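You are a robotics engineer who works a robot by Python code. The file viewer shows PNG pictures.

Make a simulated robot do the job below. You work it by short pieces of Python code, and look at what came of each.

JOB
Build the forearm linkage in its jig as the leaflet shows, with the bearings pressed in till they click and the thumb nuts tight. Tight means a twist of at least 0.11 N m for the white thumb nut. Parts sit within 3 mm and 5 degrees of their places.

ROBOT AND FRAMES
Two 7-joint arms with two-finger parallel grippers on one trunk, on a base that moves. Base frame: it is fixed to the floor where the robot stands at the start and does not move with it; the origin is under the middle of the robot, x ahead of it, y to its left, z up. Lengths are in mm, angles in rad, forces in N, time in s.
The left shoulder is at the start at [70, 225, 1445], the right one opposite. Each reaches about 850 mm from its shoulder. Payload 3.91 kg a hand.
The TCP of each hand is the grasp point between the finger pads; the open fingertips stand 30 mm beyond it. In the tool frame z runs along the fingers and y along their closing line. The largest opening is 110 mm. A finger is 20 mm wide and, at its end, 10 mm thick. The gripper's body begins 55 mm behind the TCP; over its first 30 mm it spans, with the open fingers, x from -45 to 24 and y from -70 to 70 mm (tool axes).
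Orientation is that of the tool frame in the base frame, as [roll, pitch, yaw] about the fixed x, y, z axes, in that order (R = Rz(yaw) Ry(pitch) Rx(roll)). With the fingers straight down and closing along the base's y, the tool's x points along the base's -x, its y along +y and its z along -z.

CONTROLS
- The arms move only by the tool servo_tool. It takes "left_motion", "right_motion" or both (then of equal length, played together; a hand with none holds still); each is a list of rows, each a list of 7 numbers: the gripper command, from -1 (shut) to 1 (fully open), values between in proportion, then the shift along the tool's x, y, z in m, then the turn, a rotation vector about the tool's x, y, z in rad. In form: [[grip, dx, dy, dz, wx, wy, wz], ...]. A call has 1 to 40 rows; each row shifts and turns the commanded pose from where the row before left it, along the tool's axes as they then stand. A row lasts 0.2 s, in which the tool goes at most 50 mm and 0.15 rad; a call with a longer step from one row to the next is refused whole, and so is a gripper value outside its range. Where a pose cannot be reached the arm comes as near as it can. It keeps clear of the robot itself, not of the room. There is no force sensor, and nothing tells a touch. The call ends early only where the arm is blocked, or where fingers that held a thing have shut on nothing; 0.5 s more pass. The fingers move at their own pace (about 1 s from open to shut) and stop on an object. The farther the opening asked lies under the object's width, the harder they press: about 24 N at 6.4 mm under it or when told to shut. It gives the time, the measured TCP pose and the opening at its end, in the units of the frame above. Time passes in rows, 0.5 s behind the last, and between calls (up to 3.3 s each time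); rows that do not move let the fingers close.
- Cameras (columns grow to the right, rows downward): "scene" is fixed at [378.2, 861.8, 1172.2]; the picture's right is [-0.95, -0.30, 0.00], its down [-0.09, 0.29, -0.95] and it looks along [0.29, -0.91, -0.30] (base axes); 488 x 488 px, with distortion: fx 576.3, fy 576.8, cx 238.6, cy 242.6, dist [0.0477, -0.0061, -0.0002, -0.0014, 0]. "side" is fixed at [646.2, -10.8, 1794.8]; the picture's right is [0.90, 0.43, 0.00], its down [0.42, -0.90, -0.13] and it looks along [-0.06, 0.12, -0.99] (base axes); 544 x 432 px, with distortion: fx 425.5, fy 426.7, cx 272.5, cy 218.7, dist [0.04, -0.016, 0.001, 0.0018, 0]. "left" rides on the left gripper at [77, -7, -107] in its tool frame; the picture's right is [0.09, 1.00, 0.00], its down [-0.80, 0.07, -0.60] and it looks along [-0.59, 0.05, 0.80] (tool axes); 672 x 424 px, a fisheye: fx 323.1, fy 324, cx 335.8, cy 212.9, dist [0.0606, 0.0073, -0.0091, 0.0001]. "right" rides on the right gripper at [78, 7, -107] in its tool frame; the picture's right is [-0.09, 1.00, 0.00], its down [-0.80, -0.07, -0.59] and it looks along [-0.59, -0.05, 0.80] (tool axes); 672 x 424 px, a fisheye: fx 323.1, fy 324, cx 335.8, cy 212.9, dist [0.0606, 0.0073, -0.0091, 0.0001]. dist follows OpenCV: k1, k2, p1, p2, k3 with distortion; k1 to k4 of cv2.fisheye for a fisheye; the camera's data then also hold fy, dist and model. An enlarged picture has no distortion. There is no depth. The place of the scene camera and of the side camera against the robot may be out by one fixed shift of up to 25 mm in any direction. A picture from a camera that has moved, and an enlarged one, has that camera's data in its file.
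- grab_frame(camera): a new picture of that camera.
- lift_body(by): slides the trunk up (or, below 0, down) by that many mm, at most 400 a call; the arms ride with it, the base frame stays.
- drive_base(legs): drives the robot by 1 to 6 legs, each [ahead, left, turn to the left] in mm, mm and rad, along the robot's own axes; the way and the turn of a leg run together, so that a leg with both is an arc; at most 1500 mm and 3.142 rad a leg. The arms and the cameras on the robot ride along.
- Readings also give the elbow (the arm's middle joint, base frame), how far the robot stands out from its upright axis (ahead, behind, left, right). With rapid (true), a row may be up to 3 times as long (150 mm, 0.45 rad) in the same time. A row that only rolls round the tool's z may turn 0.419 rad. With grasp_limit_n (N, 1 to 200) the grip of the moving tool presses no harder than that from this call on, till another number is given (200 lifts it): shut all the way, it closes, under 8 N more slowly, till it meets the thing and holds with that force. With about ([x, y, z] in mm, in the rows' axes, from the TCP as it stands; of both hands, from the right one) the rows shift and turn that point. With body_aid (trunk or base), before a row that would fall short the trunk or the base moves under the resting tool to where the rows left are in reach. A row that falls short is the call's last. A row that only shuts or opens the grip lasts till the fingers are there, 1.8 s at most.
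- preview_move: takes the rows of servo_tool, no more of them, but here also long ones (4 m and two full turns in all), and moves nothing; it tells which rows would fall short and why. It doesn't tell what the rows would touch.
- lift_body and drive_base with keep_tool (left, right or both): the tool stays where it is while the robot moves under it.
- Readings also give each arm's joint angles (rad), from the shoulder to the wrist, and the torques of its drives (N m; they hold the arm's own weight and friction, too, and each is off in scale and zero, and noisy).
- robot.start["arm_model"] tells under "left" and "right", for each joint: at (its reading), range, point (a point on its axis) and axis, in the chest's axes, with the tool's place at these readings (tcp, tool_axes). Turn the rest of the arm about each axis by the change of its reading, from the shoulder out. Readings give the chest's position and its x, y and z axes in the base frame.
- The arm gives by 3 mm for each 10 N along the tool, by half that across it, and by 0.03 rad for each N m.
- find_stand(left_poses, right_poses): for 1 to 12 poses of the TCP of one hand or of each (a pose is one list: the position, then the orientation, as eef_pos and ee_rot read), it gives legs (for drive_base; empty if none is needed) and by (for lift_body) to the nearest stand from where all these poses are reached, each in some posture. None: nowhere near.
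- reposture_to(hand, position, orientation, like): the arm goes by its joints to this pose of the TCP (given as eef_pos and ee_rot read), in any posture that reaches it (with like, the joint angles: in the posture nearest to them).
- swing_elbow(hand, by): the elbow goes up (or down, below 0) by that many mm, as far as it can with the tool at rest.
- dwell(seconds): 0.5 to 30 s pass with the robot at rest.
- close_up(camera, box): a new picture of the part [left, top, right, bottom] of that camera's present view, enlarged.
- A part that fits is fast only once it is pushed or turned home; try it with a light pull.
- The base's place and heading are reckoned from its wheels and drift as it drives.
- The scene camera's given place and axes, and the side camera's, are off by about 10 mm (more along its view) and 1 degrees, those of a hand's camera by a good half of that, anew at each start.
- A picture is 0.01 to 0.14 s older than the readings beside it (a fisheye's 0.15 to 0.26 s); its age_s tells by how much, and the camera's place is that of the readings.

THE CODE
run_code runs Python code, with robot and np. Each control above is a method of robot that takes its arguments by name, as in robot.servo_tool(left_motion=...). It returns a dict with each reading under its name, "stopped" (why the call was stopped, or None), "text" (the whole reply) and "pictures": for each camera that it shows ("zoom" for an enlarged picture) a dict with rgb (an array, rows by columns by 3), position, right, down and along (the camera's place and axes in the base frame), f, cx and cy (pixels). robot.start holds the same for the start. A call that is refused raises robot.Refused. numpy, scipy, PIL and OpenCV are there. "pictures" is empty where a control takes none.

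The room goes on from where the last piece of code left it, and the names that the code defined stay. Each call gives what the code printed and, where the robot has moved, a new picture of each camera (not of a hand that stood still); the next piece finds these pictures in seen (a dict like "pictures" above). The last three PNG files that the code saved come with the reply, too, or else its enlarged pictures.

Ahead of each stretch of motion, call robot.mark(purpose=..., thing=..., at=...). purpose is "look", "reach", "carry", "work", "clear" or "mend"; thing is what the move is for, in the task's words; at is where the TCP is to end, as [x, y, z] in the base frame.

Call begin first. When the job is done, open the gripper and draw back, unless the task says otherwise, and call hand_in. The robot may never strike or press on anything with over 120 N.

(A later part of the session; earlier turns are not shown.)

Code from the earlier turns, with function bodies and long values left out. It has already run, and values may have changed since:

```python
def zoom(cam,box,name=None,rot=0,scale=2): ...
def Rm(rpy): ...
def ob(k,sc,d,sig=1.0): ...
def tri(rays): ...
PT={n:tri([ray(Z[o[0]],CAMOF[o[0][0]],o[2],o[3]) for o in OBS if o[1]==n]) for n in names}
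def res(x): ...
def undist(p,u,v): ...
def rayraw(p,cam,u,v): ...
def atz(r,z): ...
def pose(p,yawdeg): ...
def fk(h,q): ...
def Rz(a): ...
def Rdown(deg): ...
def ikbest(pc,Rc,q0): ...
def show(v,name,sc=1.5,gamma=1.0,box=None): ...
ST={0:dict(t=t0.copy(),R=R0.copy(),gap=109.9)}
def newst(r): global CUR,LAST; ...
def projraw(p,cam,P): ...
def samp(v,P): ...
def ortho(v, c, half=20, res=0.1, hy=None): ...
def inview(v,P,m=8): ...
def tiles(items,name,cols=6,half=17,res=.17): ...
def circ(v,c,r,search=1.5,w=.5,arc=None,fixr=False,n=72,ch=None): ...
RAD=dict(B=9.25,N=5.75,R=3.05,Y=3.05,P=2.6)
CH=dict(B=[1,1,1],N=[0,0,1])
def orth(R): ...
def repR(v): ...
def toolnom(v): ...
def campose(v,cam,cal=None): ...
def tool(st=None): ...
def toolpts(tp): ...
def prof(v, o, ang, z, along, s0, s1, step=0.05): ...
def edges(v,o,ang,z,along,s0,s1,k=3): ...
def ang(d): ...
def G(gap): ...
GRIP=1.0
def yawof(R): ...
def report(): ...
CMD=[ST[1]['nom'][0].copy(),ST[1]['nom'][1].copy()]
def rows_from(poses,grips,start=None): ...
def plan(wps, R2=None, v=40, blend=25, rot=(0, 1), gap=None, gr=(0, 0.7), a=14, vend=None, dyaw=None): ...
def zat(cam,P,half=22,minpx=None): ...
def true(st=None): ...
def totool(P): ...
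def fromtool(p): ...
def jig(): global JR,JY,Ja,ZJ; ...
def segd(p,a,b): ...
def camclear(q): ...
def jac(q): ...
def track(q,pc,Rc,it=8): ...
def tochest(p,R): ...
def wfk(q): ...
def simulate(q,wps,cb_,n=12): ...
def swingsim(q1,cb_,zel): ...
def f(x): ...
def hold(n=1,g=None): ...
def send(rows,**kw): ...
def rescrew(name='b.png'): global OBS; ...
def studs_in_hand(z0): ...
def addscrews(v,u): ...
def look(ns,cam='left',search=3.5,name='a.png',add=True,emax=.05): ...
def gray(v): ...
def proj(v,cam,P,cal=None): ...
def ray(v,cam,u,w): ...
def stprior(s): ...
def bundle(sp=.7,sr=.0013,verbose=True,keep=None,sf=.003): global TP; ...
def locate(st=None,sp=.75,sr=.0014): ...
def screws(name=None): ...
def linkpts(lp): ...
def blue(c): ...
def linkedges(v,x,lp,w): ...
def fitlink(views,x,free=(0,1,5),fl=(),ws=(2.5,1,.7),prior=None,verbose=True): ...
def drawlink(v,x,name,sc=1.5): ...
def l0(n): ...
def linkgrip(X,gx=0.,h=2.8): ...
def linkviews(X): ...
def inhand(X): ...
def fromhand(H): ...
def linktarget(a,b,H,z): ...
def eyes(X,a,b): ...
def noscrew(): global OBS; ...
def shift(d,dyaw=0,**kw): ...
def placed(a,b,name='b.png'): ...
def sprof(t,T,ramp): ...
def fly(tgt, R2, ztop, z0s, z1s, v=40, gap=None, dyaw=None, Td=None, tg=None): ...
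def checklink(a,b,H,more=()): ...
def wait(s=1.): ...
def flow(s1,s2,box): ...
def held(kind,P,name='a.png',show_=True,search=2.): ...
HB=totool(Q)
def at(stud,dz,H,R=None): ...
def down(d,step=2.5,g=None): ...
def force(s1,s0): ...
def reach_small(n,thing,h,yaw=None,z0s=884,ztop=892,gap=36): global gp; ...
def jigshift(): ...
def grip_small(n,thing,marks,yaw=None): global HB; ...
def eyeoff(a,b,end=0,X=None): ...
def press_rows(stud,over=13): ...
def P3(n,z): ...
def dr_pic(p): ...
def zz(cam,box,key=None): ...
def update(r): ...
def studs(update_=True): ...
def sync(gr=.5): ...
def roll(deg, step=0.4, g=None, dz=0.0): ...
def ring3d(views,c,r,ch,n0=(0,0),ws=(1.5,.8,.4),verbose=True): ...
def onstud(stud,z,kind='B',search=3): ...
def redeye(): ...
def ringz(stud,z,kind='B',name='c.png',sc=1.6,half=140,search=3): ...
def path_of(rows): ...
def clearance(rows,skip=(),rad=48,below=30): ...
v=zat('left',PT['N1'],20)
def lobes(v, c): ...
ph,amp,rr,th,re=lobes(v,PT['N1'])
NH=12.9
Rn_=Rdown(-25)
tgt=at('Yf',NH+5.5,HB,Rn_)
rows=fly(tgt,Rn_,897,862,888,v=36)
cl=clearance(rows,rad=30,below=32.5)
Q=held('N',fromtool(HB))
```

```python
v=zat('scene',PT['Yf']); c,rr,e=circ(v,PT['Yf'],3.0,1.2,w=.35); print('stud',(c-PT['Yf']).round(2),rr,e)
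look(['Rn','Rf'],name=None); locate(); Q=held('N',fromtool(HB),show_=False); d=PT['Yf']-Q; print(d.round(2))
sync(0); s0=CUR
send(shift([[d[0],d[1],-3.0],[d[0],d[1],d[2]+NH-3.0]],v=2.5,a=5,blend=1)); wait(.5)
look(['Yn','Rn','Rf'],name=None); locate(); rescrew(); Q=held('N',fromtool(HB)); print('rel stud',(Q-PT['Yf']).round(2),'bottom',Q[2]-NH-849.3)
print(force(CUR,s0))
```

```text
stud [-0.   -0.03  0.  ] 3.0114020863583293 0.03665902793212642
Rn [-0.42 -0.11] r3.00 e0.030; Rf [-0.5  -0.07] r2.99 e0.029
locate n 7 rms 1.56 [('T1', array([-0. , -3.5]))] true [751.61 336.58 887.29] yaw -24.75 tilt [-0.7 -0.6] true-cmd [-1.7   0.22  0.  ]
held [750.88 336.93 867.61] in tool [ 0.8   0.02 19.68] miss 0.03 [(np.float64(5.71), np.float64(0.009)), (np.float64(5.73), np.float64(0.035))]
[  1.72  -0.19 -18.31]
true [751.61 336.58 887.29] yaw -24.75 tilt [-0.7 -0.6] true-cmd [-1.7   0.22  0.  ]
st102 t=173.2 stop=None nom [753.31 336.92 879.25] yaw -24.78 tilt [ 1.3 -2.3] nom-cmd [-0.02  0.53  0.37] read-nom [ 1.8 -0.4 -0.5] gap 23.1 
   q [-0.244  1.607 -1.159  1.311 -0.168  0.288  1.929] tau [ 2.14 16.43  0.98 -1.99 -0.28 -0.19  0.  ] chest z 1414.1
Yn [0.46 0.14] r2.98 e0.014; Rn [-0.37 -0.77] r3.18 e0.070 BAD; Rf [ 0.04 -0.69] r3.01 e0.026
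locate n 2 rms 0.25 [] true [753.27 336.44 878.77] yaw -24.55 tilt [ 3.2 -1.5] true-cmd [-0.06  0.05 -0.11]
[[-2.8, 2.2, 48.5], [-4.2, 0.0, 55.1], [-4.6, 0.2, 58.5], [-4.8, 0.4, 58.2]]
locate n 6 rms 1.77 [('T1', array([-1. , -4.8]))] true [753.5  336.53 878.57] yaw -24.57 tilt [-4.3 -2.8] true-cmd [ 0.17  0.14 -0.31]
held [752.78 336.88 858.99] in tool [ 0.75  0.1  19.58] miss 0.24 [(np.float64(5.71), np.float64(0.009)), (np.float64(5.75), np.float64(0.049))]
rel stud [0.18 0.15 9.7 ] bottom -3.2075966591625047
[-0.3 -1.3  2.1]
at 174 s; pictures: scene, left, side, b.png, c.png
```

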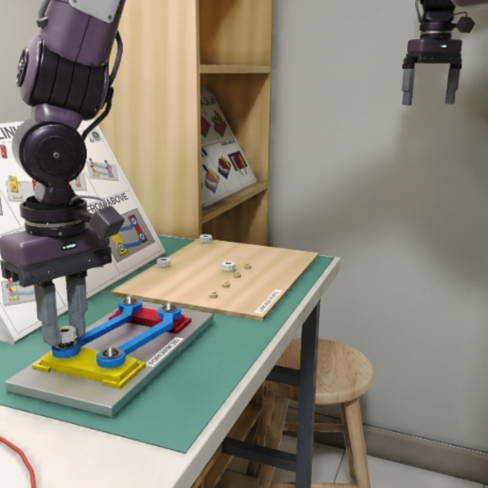

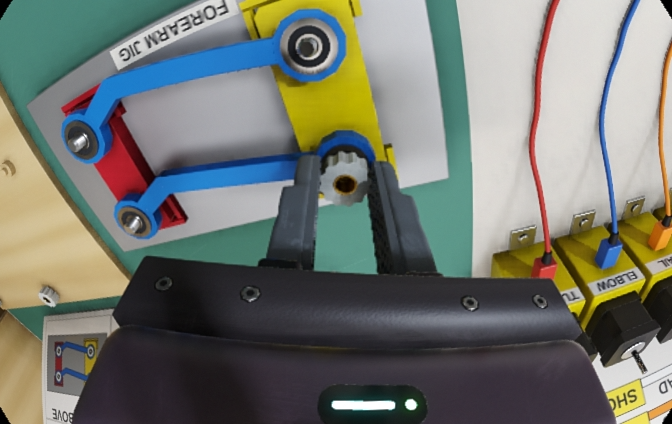

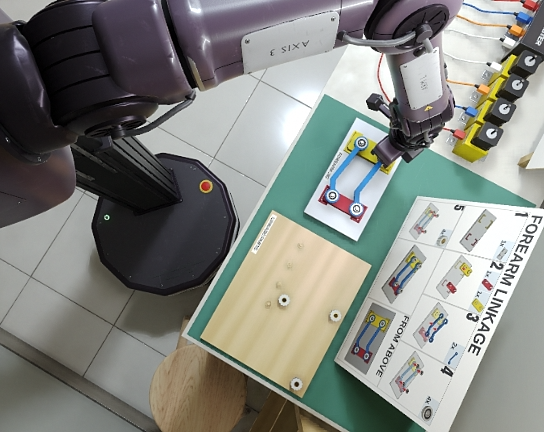

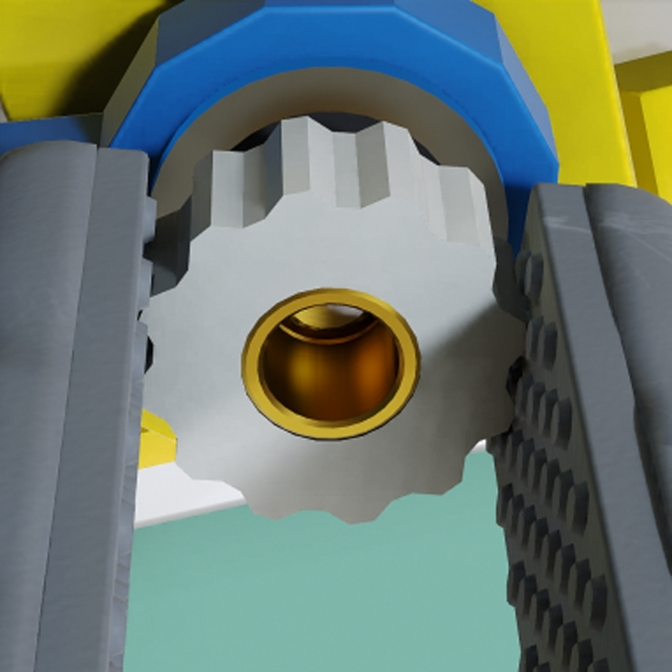

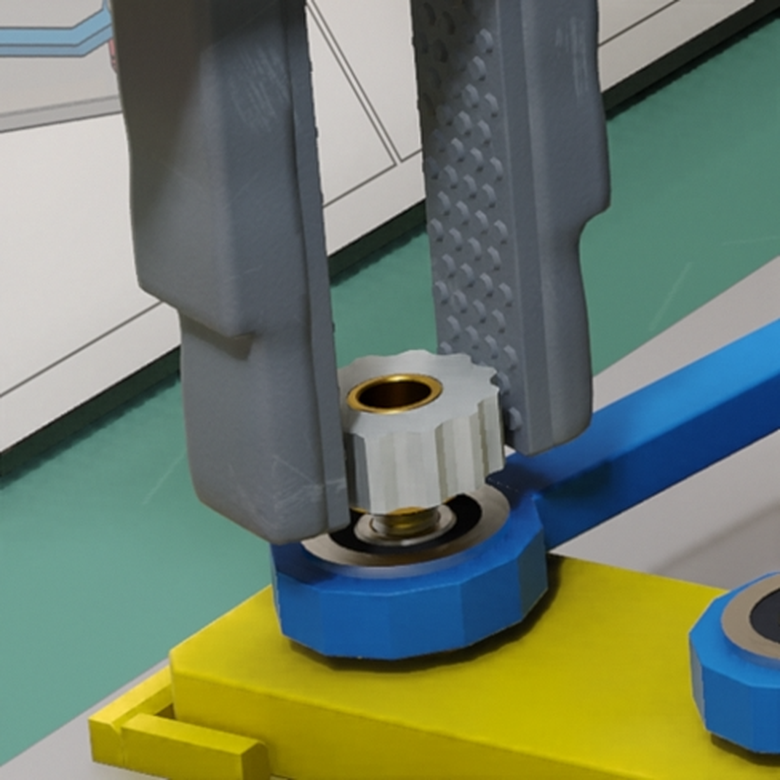

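```python
def nutstate(stud,marks,screw=True,show_=True):
    look(marks,name=None)
    try: locate()
    except Exception as e: print('locate',e)
    if screw: rescrew()
    Q=held('N',fromtool(HB),show_=show_); print('rel stud',(Q-PT[stud]).round(2),'top %.2f'%Q[2]); return Q
robot.mark(purpose='work',thing='white thumb nut',at=at('Yf',5.2,HB,Rn_).tolist())
s0=CUR
send(down(3,1.5)); wait(.5)
Q=nutstate('Yf',['Yn','Rn','Rf']); print(force(CUR,s0))
```

```text
st104 t=174.3 stop=None nom [753.42 337.04 879.15] yaw -24.77 tilt [ 1.4 -2.1] nom-cmd [0.09 0.65 3.27] read-nom [ 1.7 -0.4 -0.4] gap 23.1 
   q [-0.243  1.6   -1.157  1.302 -0.171  0.293  1.925] tau [ 1.7  14.42  0.49 -1.71 -0.35 -0.44 -0.02] chest z 1414.7
Yn [0.52 0.17] r2.98 e0.013; Rn [-0.39 -0.75] r3.17 e0.064 BAD; Rf [ 0.01 -0.69] r3.01 e0.031
locate n 2 rms 0.26 [] true [753.29 336.55 878.79] yaw -24.51 tilt [ 2.6 -1.4] true-cmd [-0.04  0.16  2.91]
[[-2.2, 2.4, 47.8], [-4.6, 0.6, 56.1], [-4.8, 0.6, 55.9], [-4.0, 2.6, 55.5]]
locate n 6 rms 1.69 [('T1', array([-1.7, -3.7]))] true [753.51 336.64 878.41] yaw -24.52 tilt [-4.  -3.7] true-cmd [0.18 0.25 2.53]
held [752.79 337.   858.94] in tool [ 0.77  0.12 19.47] miss 0.35 [(np.float64(5.71), np.float64(0.011)), (np.float64(5.75), np.float64(0.048))]
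rel stud [0.19 0.26 9.64] top 858.94
[-0.4 -0.7  5.9]
at 175 s; pictures: scene, side, b.png, c.png
```

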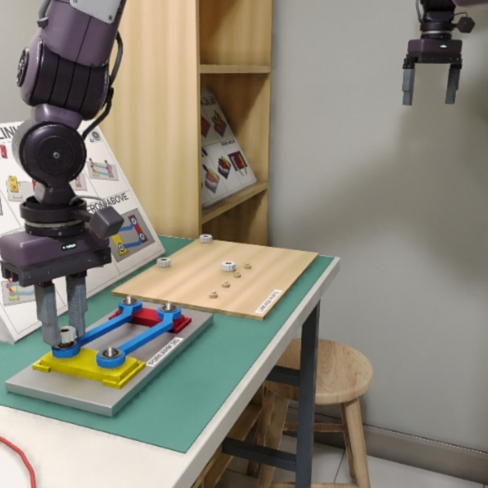

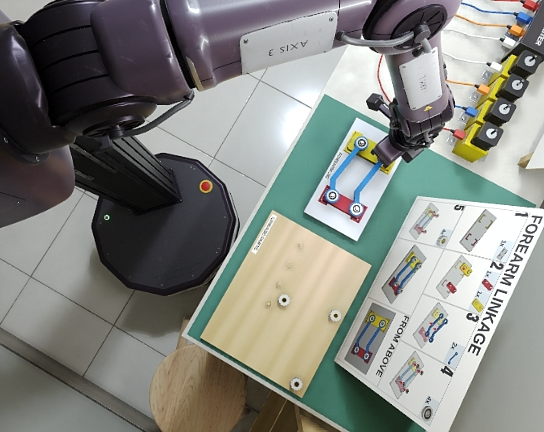

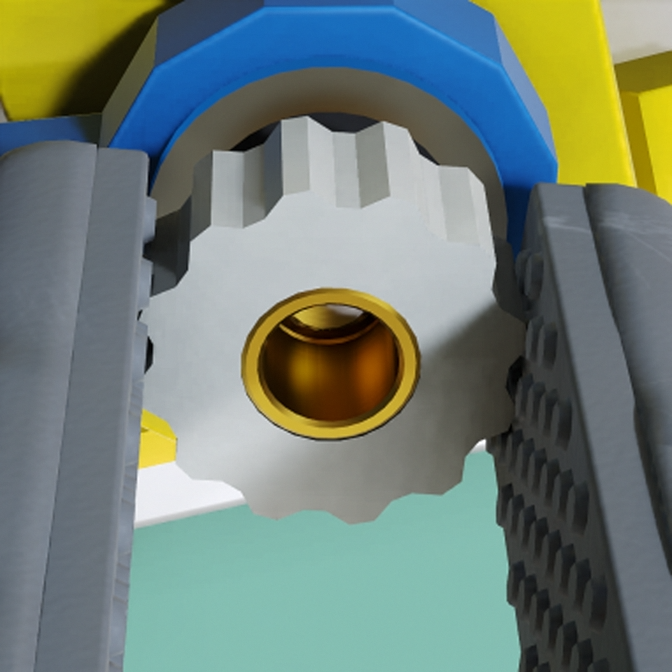

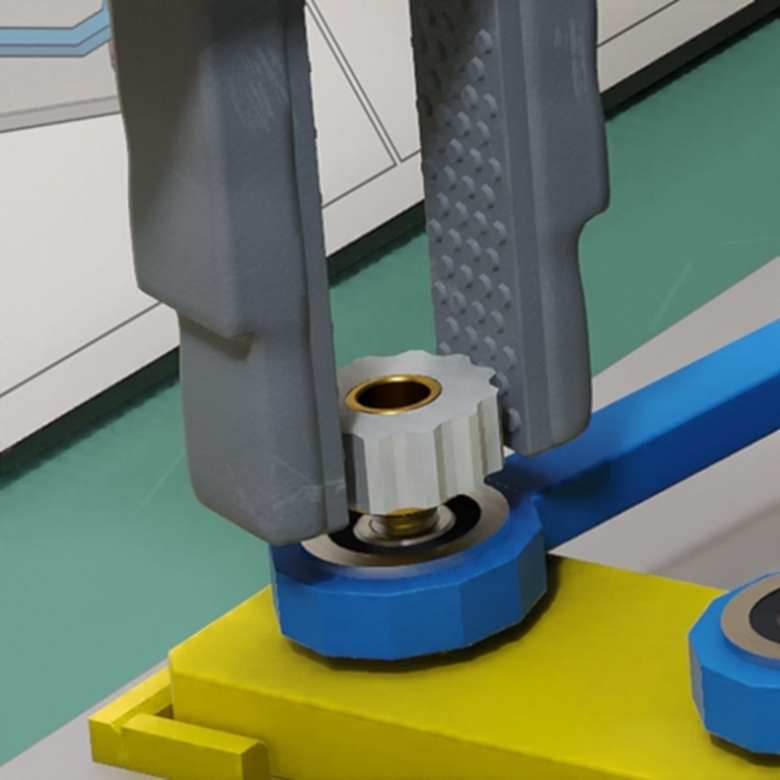

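```python
def screw_rows(deg,H,dz=0.,step=.4):
    n=int(np.ceil(abs(np.radians(deg))/step)); t,R=CMD; c=t+R@np.array([H[0],H[1],0]); ps=[]
    for k in range(1,n+1):
        Rk=Rz(np.radians(deg)*k/n); ps.append((c+Rk@(t-c)-[0,0,dz*k/n],Rk@R))
    return rows_from(ps,[GRIP]*n)
print(robot.start['arm_model']['left'][-1] if isinstance(robot.start['arm_model']['left'],list) else {k:(v if k!='joints' else v[-1]) for k,v in robot.start['arm_model']['left'].items()})
s0=CUR
try:
    send(screw_rows(-270,HB))
except robot.Refused as e:
    print('refused',e)
```

```text
{'at': [0.31608, -0.0829, 0.14713, 1.44426, -0.62518, -1.78303, 0.49916], 'range': [[-1.15192, 2.96706], [-0.40143, 2.56563], [-2.56563, 2.56563], [0.03491, 2.51327], [-1.46608, 1.46608], [-2.00713, 2.00713], [-3.00197, 3.00197]], 'point': [[63.9, 155.8, 0.4], [63.9, 225.8, 0.3], [92.2, 218.3, -84.8], [176.9, 203.7, -277.4], [458.5, 240.1, -246.2], [522.8, 205.0, -229.9], [523.2, 205.0, -284.9]], 'axis': [[0.0, -1.0, 0.0006], [0.9492, 0.0002, 0.3148], [-0.3137, 0.0833, 0.9459], [0.1134, -0.9857, 0.1245], [-0.1922, 0.1011, 0.9761], [-0.4785, -0.8781, -0.0032], [-0.0075, 0.0004, 1.0]], 'slides': [False, False, False, False, False, False, False], 'tcp': [524.2, 204.9, -419.9], 'tool_axes': [[-1.0, -0.0002, -0.0075], [-0.0002, 1.0, -0.0004], [0.0075, -0.0004, -1.0]]}
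st106 t=177.6 stop=None nom [752.81 336.14 878.84] yaw 65.31 tilt [ 3.5 -6.3] nom-cmd [-0.18 -1.34  2.96] read-nom [ 2.3  1.4 -1.8] gap 23.1 
   q [-0.349  1.6   -1.061  1.299 -0.159  0.297 -2.779] tau [ 1.02 14.59  0.56 -2.24 -0.52 -0.28 -0.05] chest z 1414.6
at 178 s; pictures: scene, left, side
```

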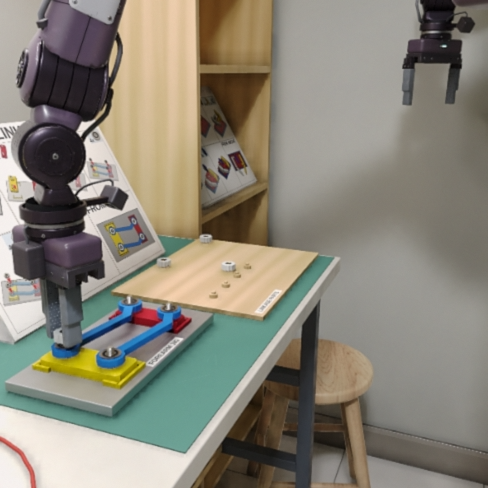

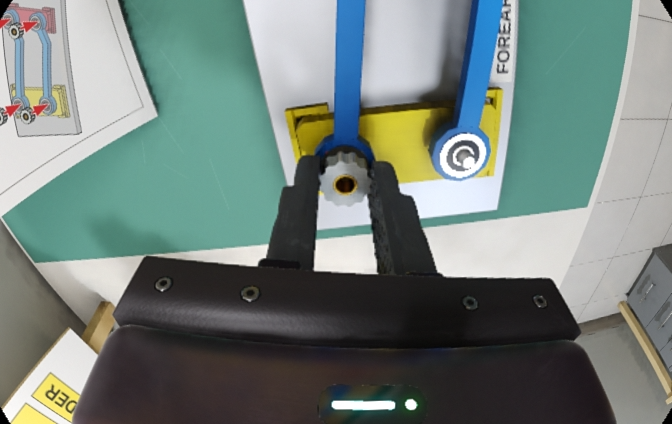

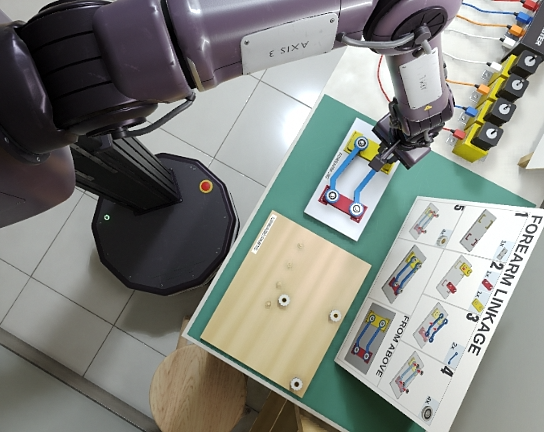

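```python
wait(.5)
look(['Yn'],name='a.png')
v=zat('scene',np.r_[PT['Yf'][:2],858.94],22); show(v,'c.png',1.6)
vl=zat('left',np.r_[PT['Yf'][:2],858.5],22); show(vl,'b.png',1.2)
c,rr,e=circ(v,np.r_[PT['Yf'][:2],858.5],5.72,2,ch=CH['N'],w=.4); t,d=ray(v,'scene',*proj(v,'scene',c)); print(tri([(t,d),(PT['Yf'],np.array([0,0,1.]))]),rr,e)
v2=zat('scene',PT['Yn']); c,rr,e=circ(v2,PT['Yn'],3.0,1.2,w=.35); print('stud Yn',(c-PT['Yn']).round(2),rr,e)
```

```text
Yn [ 0.19 -0.  ] r3.04 e0.023
[752.752 336.843 858.067] 5.684889010429409 0.03359459850728931
stud Yn [ 0.61 -0.    0.  ] 2.988994263036516 0.03344281003324214
at 178 s; pictures: scene, side, a.png, c.png, b.png
```

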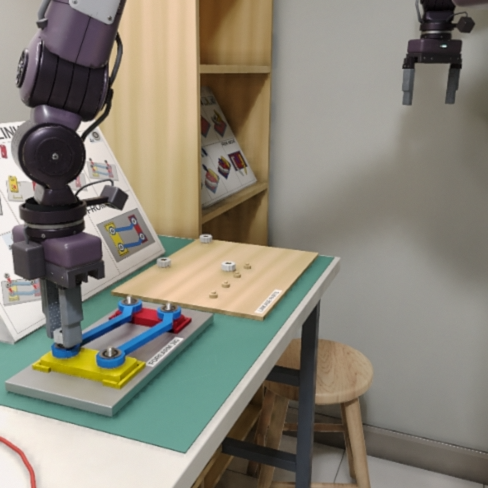

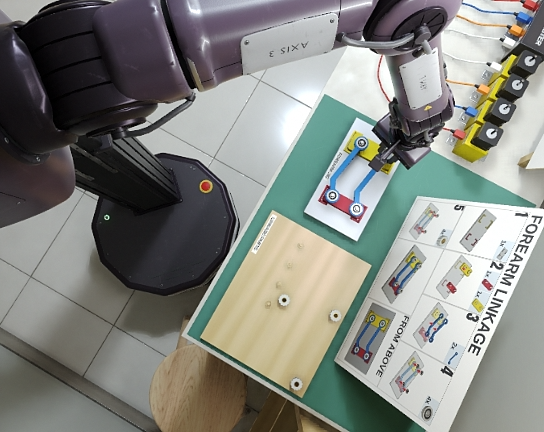

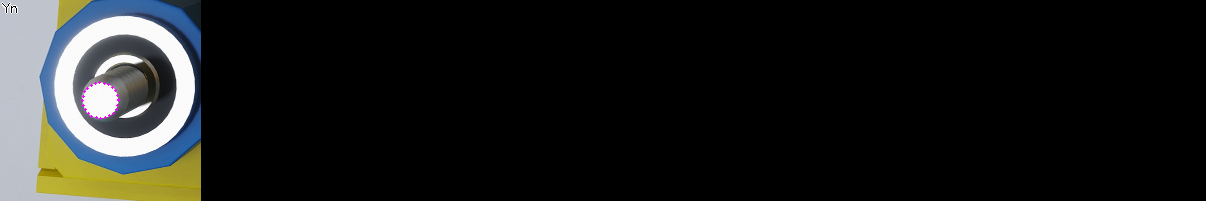

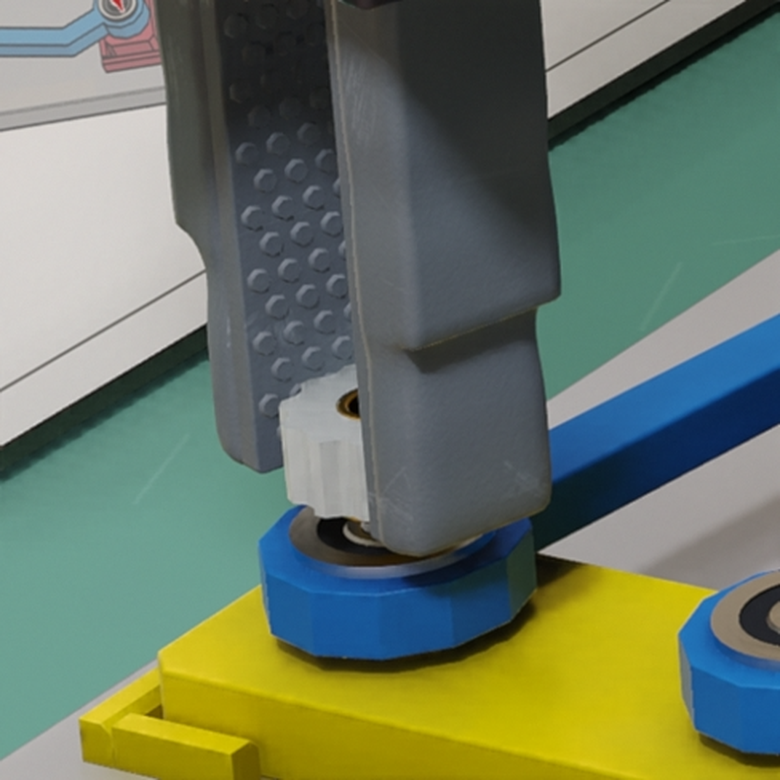

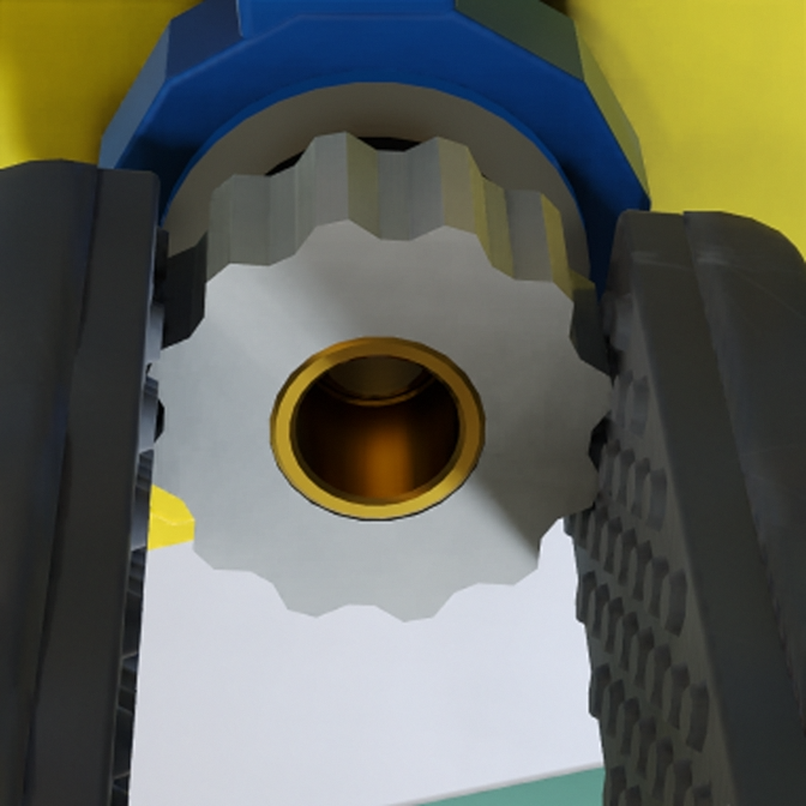

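```python
for a,b in [(330,-330),(330,-360),(360,-390),(390,-450)]:
    print(a,b,robot.preview_move(left_motion=roll(a,g=G(32))+roll(b,g=-1))['text'][:700]); print()
```

```text
330 -330 every row is in reach

330 -360 left hand would fall short: row 31 (row 31: joint 1, 7 at its end (1 is at the shoulder); short by 1.0 mm and 0.192 rad; another posture of the arm reaches the last pose; with body_aid the robot looks for a place from which the rows are in reach)

360 -390 left hand would fall short: row 15, 16, 17, 34 (row 15: joint 7 at its end (1 is at the shoulder); short by 0.0 mm and 0.07 rad; another posture of the arm reaches the last pose; with body_aid the robot looks for a place from which the rows are in reach)

390 -450 left hand would fall short: row 16, 17, 18, 19, 20, 21, 36, 37, 38 (row 16: joint 7 at its end (1 is at the shoulder); short by 0.0 mm and 0.227 rad; another posture of the arm reaches the last pose; with body_aid the robot looks for a place from which the rows are in reach)
at 178 s; pictures: scene, side
```

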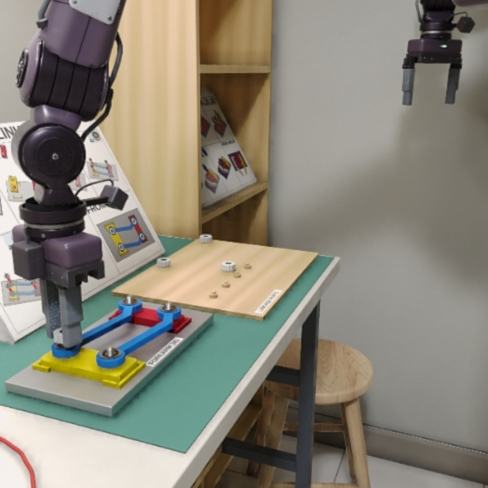

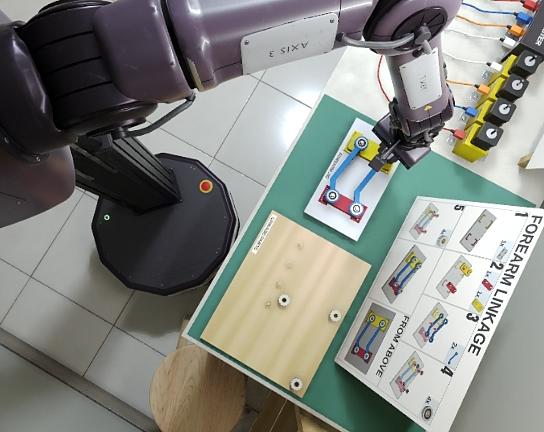

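```python
def spin_rows(deg,end,g,step=.41):
    n=int(np.ceil(abs(np.radians(deg))/step)); t,R=CMD; end=np.array(end,float)
    return rows_from([(t+(end-t)*k/n,Rz(np.radians(deg)*k/n)@R) for k in range(1,n+1)],[g]*n)
ctr=(CMD[0]+CMD[1]@np.array([HB[0],HB[1],0]))[:2]; print(ctr,PT['Yf'])
robot.mark(purpose='work',thing='white thumb nut',at=[float(ctr[0]),float(ctr[1]),874.2])
send(hold(1,G(32))+spin_rows(324,np.r_[ctr,877.0],G(32))); wait(.5)
v2=zat('scene',PT['Yn']); c,rr,e=circ(v2,PT['Yn'],3.0,1.2,w=.35); print('stud Yn',(c-PT['Yn']).round(2),rr,e)
vl=zat('left',np.r_[PT['Yf'][:2],857.9],22); show(vl,'b.png',1.2)
c,rr,e=circ(vl,np.r_[PT['Yf'][:2],857.9],5.72,3,ch=CH['N'],w=.4); print(c,rr,e,'in tool',totool(c))
print(lobes(vl,c)[:3],(yawof(true()[1])+90)%30)
show(zat('scene',np.r_[PT['Yf'][:2],858.94],22),'c.png',1.6)
```

```text
[752.615 336.76 ] [752.597 336.733 849.297]
st108 t=182.4 stop=None nom [752.66 336.5  876.31] yaw 29.31 tilt [5.5 1.3] nom-cmd [ 0.04 -0.26 -0.69] read-nom [1.2 0.3 0.7] gap 32.5 
   q [-0.234  1.604 -1.173  1.312 -0.166  0.279  2.875] tau [ 2.27 16.75  0.92 -0.95 -0.12 -0.07  0.03] chest z 1413.2
stud Yn [ 0.49 -0.03  0.  ] 2.9637028250009982 0.04183837378791287
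[753.602 336.323 857.9  ] 5.727708614257086 0.010748161876497865 in tool [-0.175 -0.364 19.186]
(np.float64(21.427314985003107), np.float64(0.6934129686306577), array([11.3, 12.5])) 28.943704776653803
at 183 s; pictures: scene, left, side, b.png, c.png
```

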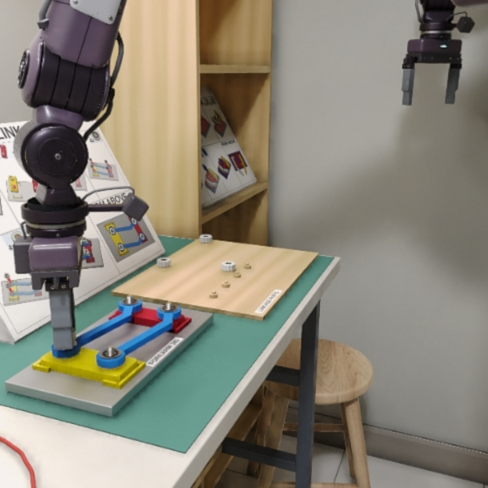

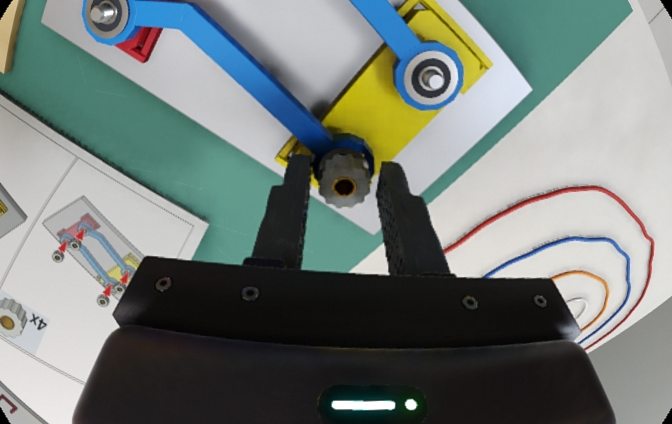

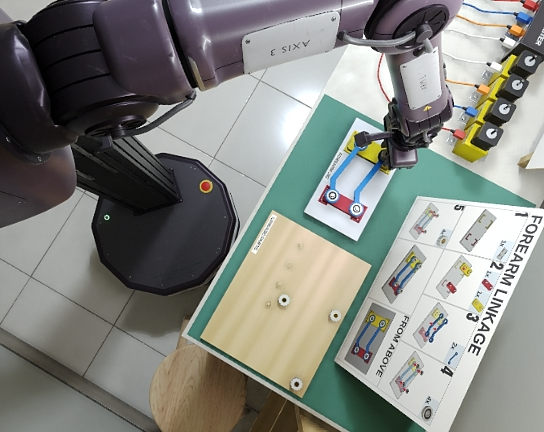

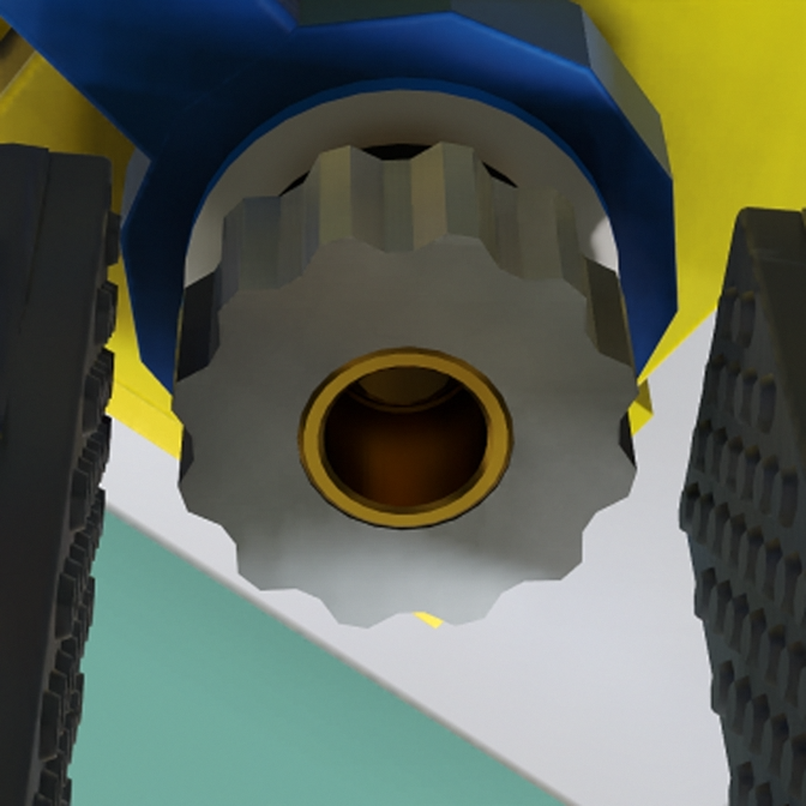

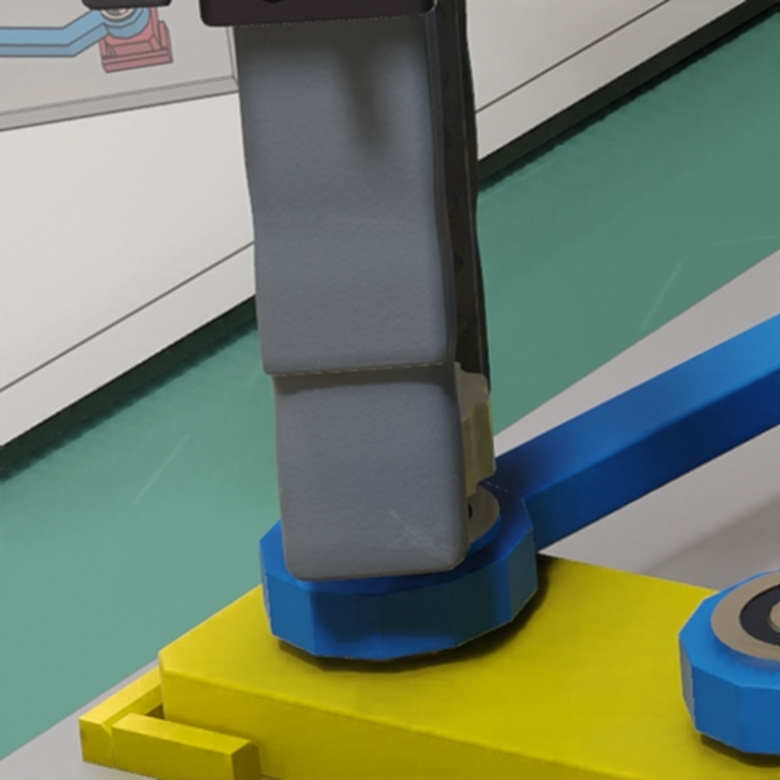

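```python
r=robot.grab_frame(camera='left'); print(list(r.keys()))
print([np.round(ST[s]['tau'][6],3) for s in range(96,CUR+1)])
send(hold(1,-1)+roll(-330,step=.412,dz=1.15),grasp_limit_n=12); wait(.5)
print([np.round(ST[s]['tau'][6],3) for s in range(CUR-1,CUR+1)])
def nutlook(stud,z,other=None):
    P=np.r_[PT[stud][:2],z]
    if other:
        v2=zat('scene',PT[other]); c,rr,e=circ(v2,PT[other],3.0,1.2,w=.35); print('stud',other,(c-PT[other])[:2].round(2),'e%.3f'%e)
    vl=zat('left',P,22); show(vl,'b.png',1.0); c,rr,e=circ(vl,P,5.72,3,ch=CH['N'],w=.4); ph=lobes(vl,c)
    print('in tool',totool(c).round(2),'r%.2f e%.3f'%(rr,e),'lobe az %.1f (amp %.2f), pads off the flat by %.1f'%(ph[0],ph[1],(yawof(true()[1])+90-ph[0])%30-15))
    v=zat('scene',np.r_[PT[stud][:2],856],22); show(v,'c.png',1.6); c,rr,e=circ(v,P,5.72,2,ch=CH['N'],w=.4,fixr=True); t,d=ray(v,'scene',*proj(v,'scene',c)); print('scene: top',tri([(t,d),(PT[stud],np.array([0,0,1.]))]).round(2),'e%.3f'%e)
nutlook('Yf',856.8,'Yn')
```

```text
['stopped', 'text', 'taken', 'pictures']
[np.float64(0.11), np.float64(0.02), np.float64(0.04), np.float64(0.09), np.float64(0.08), np.float64(0.04), np.float64(0.0), np.float64(0.02), np.float64(-0.02), np.float64(0.02), np.float64(-0.05), np.float64(0.06), np.float64(0.03), np.float64(0.04)]
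st110 t=187.5 stop=None nom [753.27 335.4  876.68] yaw 58.72 tilt [ 5.  -5.6] nom-cmd [ 0.66 -1.36  0.83] read-nom [ 2.2  1.3 -1.1] gap 23.9 
   q [-0.367  1.599 -1.042  1.3   -0.159  0.293 -2.894] tau [ 1.4  17.53  0.23 -2.28 -0.14 -0.47  0.09] chest z 1413.2
[np.float64(0.09), np.float64(0.09)]
stud Yn [ 0.88 -0.12] e0.037
in tool [-0.97  0.09 19.98] r5.76 e0.010 lobe az 20.5 (amp 0.70), pads off the flat by -6.7
scene: top [752.83 336.9  857.  ] e0.048
at 188 s; pictures: scene, left, side, b.png, c.png
```

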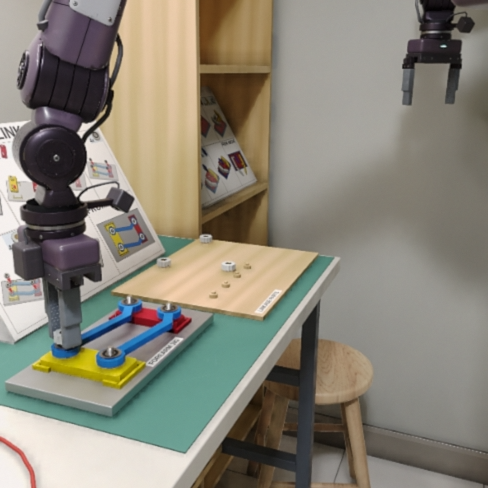

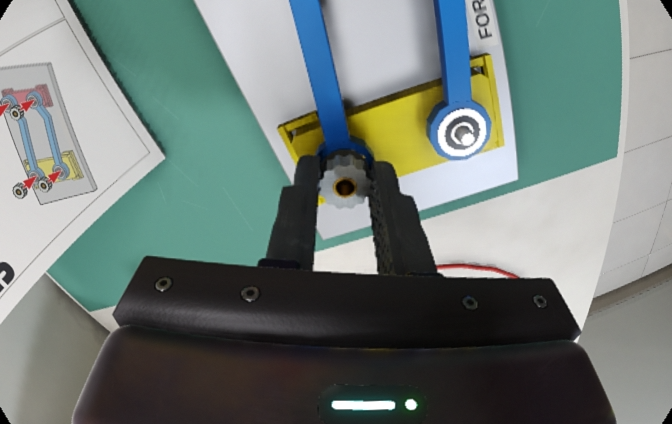

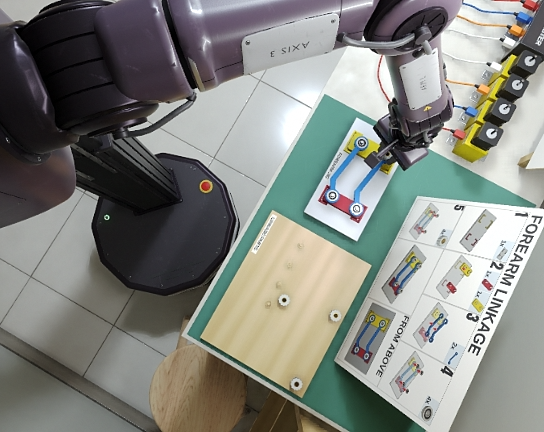

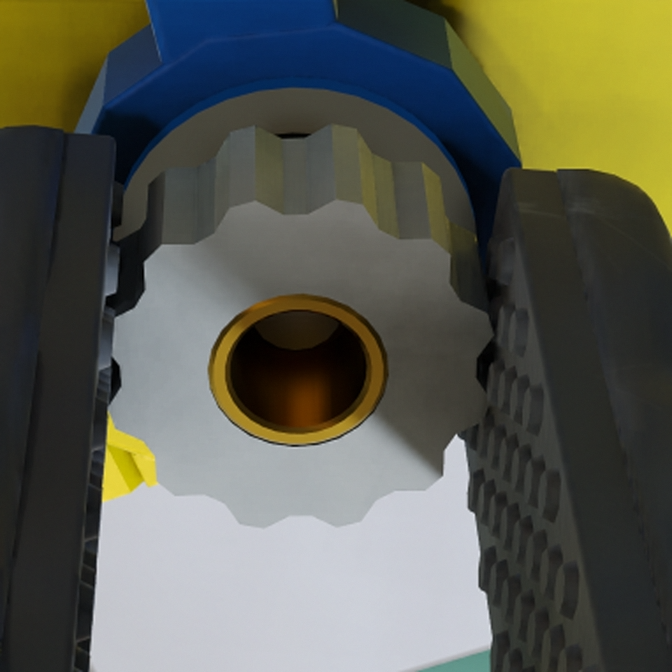

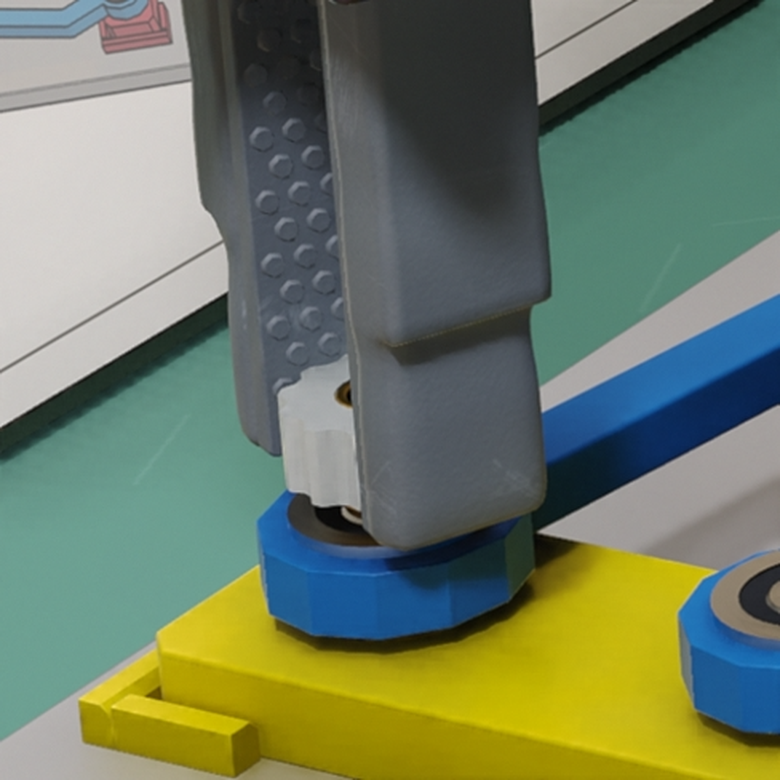

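```python
def stroke(ctr,z,back=330,fwd=330,lim=12,step=.412):
    send(hold(1,G(32))+spin_rows(back,np.r_[ctr,z],G(32),step=.412)+hold(1,-1)+roll(-fwd,step=step,dz=1.25*fwd/360),grasp_limit_n=lim); wait(.5)
    print('tau7',[float(ST[s]['tau'][6]) for s in (CUR-1,CUR)])
ctr=ctr+np.array([.1,0])
stroke(ctr,876.2)
nutlook('Yf',855.8,'Yn')
```

```text
st112 t=195.8 stop=None nom [752.94 335.55 875.53] yaw 58.89 tilt [ 2.8 -2.3] nom-cmd [ 0.22 -1.21  0.48] read-nom [ 1.2  1.4 -0.3] gap 23.9 
   q [-0.363  1.593 -1.042  1.297 -0.166  0.29  -2.894] tau [ 1.78 16.23  0.71 -1.96  0.06 -0.26  0.08] chest z 1413.2
tau7 [0.08, 0.17]
stud Yn [ 0.79 -0.09] e0.034
in tool [-0.5   0.07 19.83] r5.76 e0.011 lobe az 19.8 (amp 0.69), pads off the flat by -5.8
scene: top [752.83 336.9  855.84] e0.042
at 196 s; pictures: scene, side, b.png, c.png
```

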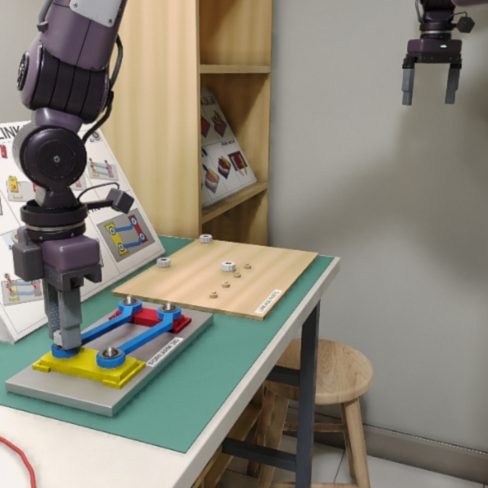

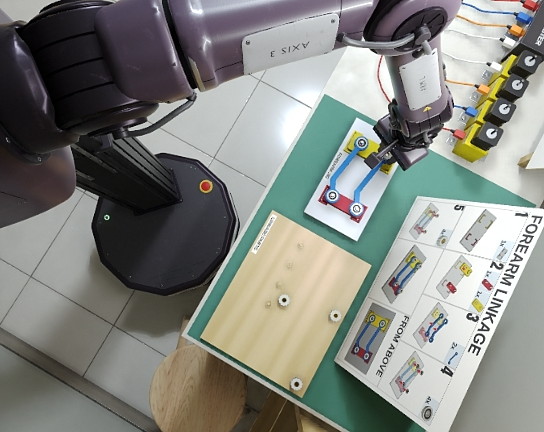

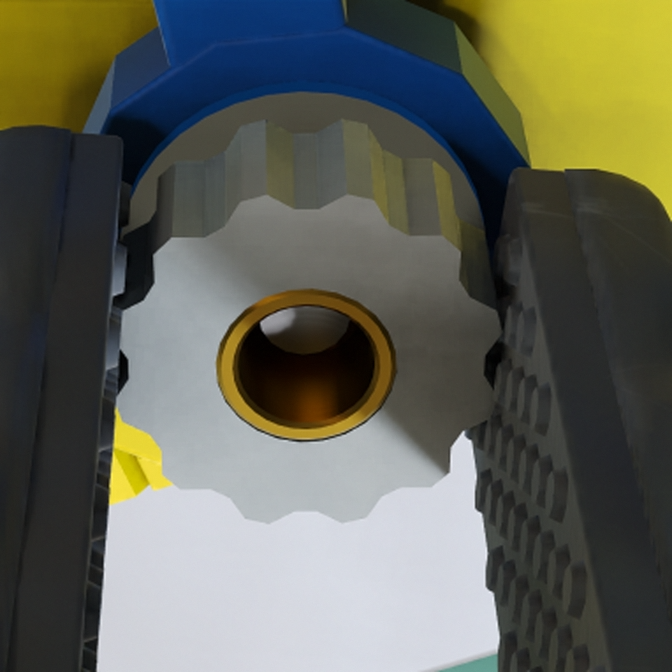

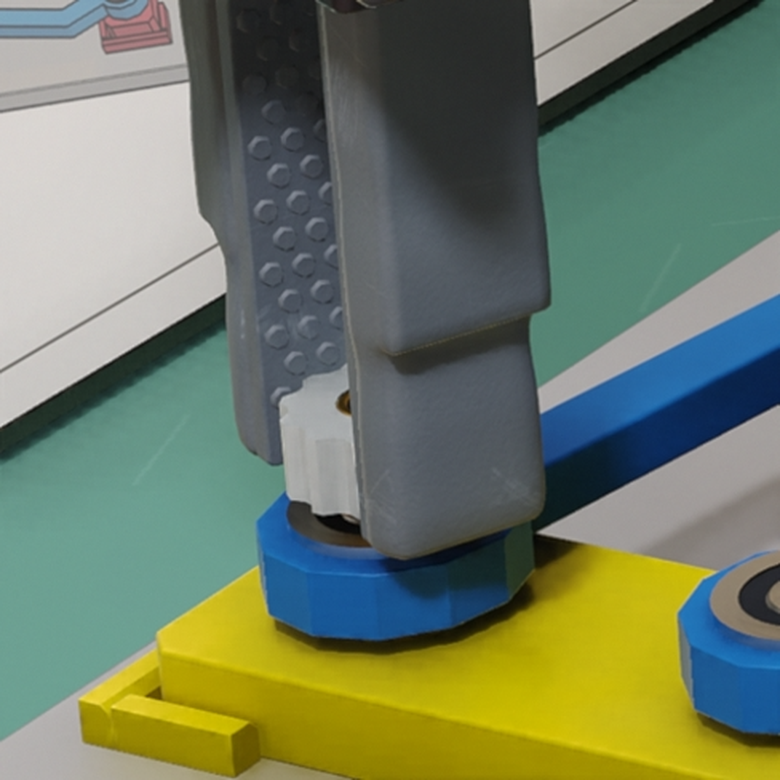

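```python
stroke(ctr,875.4)
nutlook('Yf',854.7,'Yn')
```

```text
st114 t=204.6 stop=None nom [752.33 335.92 873.38] yaw 58.99 tilt [ 4.9 -1.2] nom-cmd [-0.39 -0.84 -0.88] read-nom [ 2.4  1.2 -1.7] gap 23.9 
   q [-0.354  1.588 -1.049  1.295 -0.168  0.283 -2.896] tau [ 2.79 14.79  1.19 -0.47 -0.06  0.36 -0.02] chest z 1413.2
tau7 [-0.02, 0.03]
stud Yn [ 0.09 -0.24] e0.042
in tool [ 0.85  0.06 18.76] r5.77 e0.012 lobe az 20.3 (amp 0.70), pads off the flat by -6.3
scene: top [752.44 336.63 855.41] e0.082
at 205 s; pictures: scene, side, b.png, c.png
```

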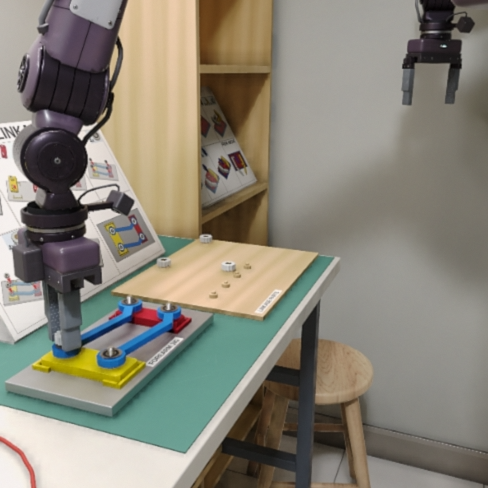

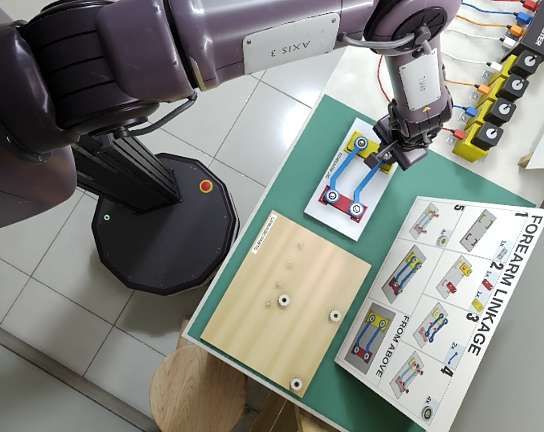

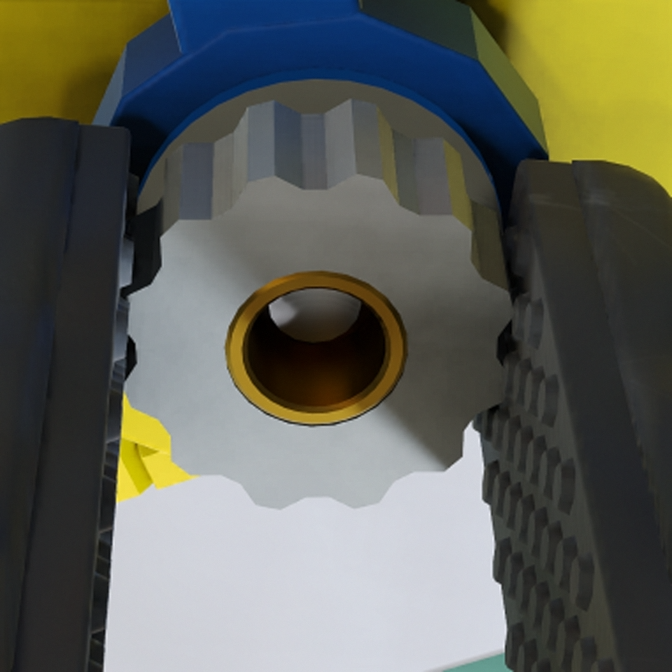

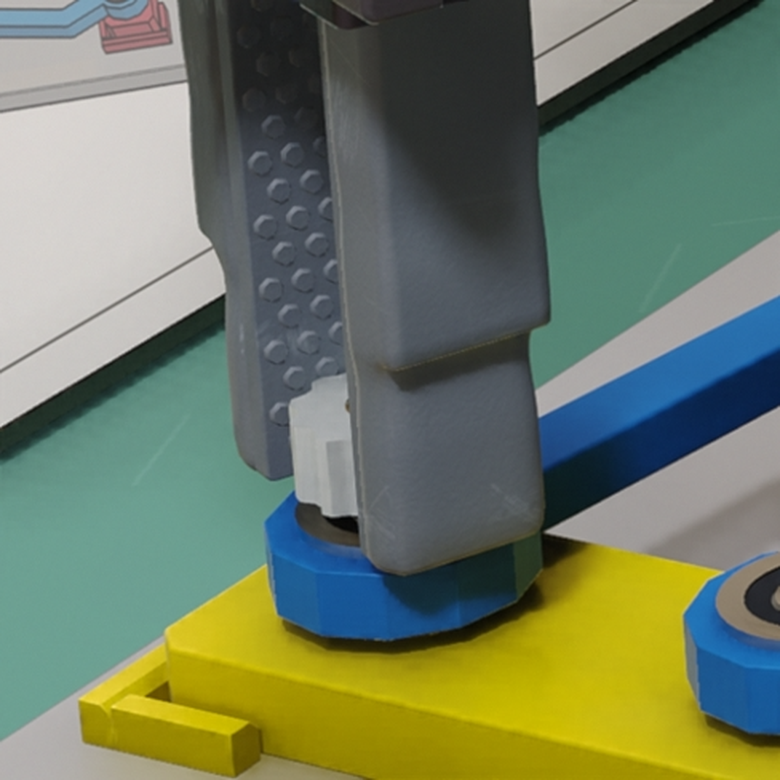

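```python
stroke(ctr,875.0,fwd=80,step=.24)
nutlook('Yf',854.5,'Yn')
```

```text
st116 t=211.8 stop=None nom [753.39 336.97 874.73] yaw -51.16 tilt [ 8.5 -1.2] nom-cmd [0.68 0.21 0.01] read-nom [ 0.5  0.2 -2.3] gap 24.1 
   q [-0.304  1.593 -1.103  1.299 -0.159  0.284  1.47 ] tau [ 1.49 17.68  0.27 -2.52 -0.27 -0.41  0.05] chest z 1413.2
tau7 [0.05, 0.06]
stud Yn [ 0.81 -0.14] e0.042
in tool [-0.69  0.15 20.32] r5.80 e0.012 lobe az 22.1 (amp 0.63), pads off the flat by 1.7
scene: top [752.84 336.9  855.5 ] e0.052
at 212 s; pictures: scene, left, side, b.png, c.png
```

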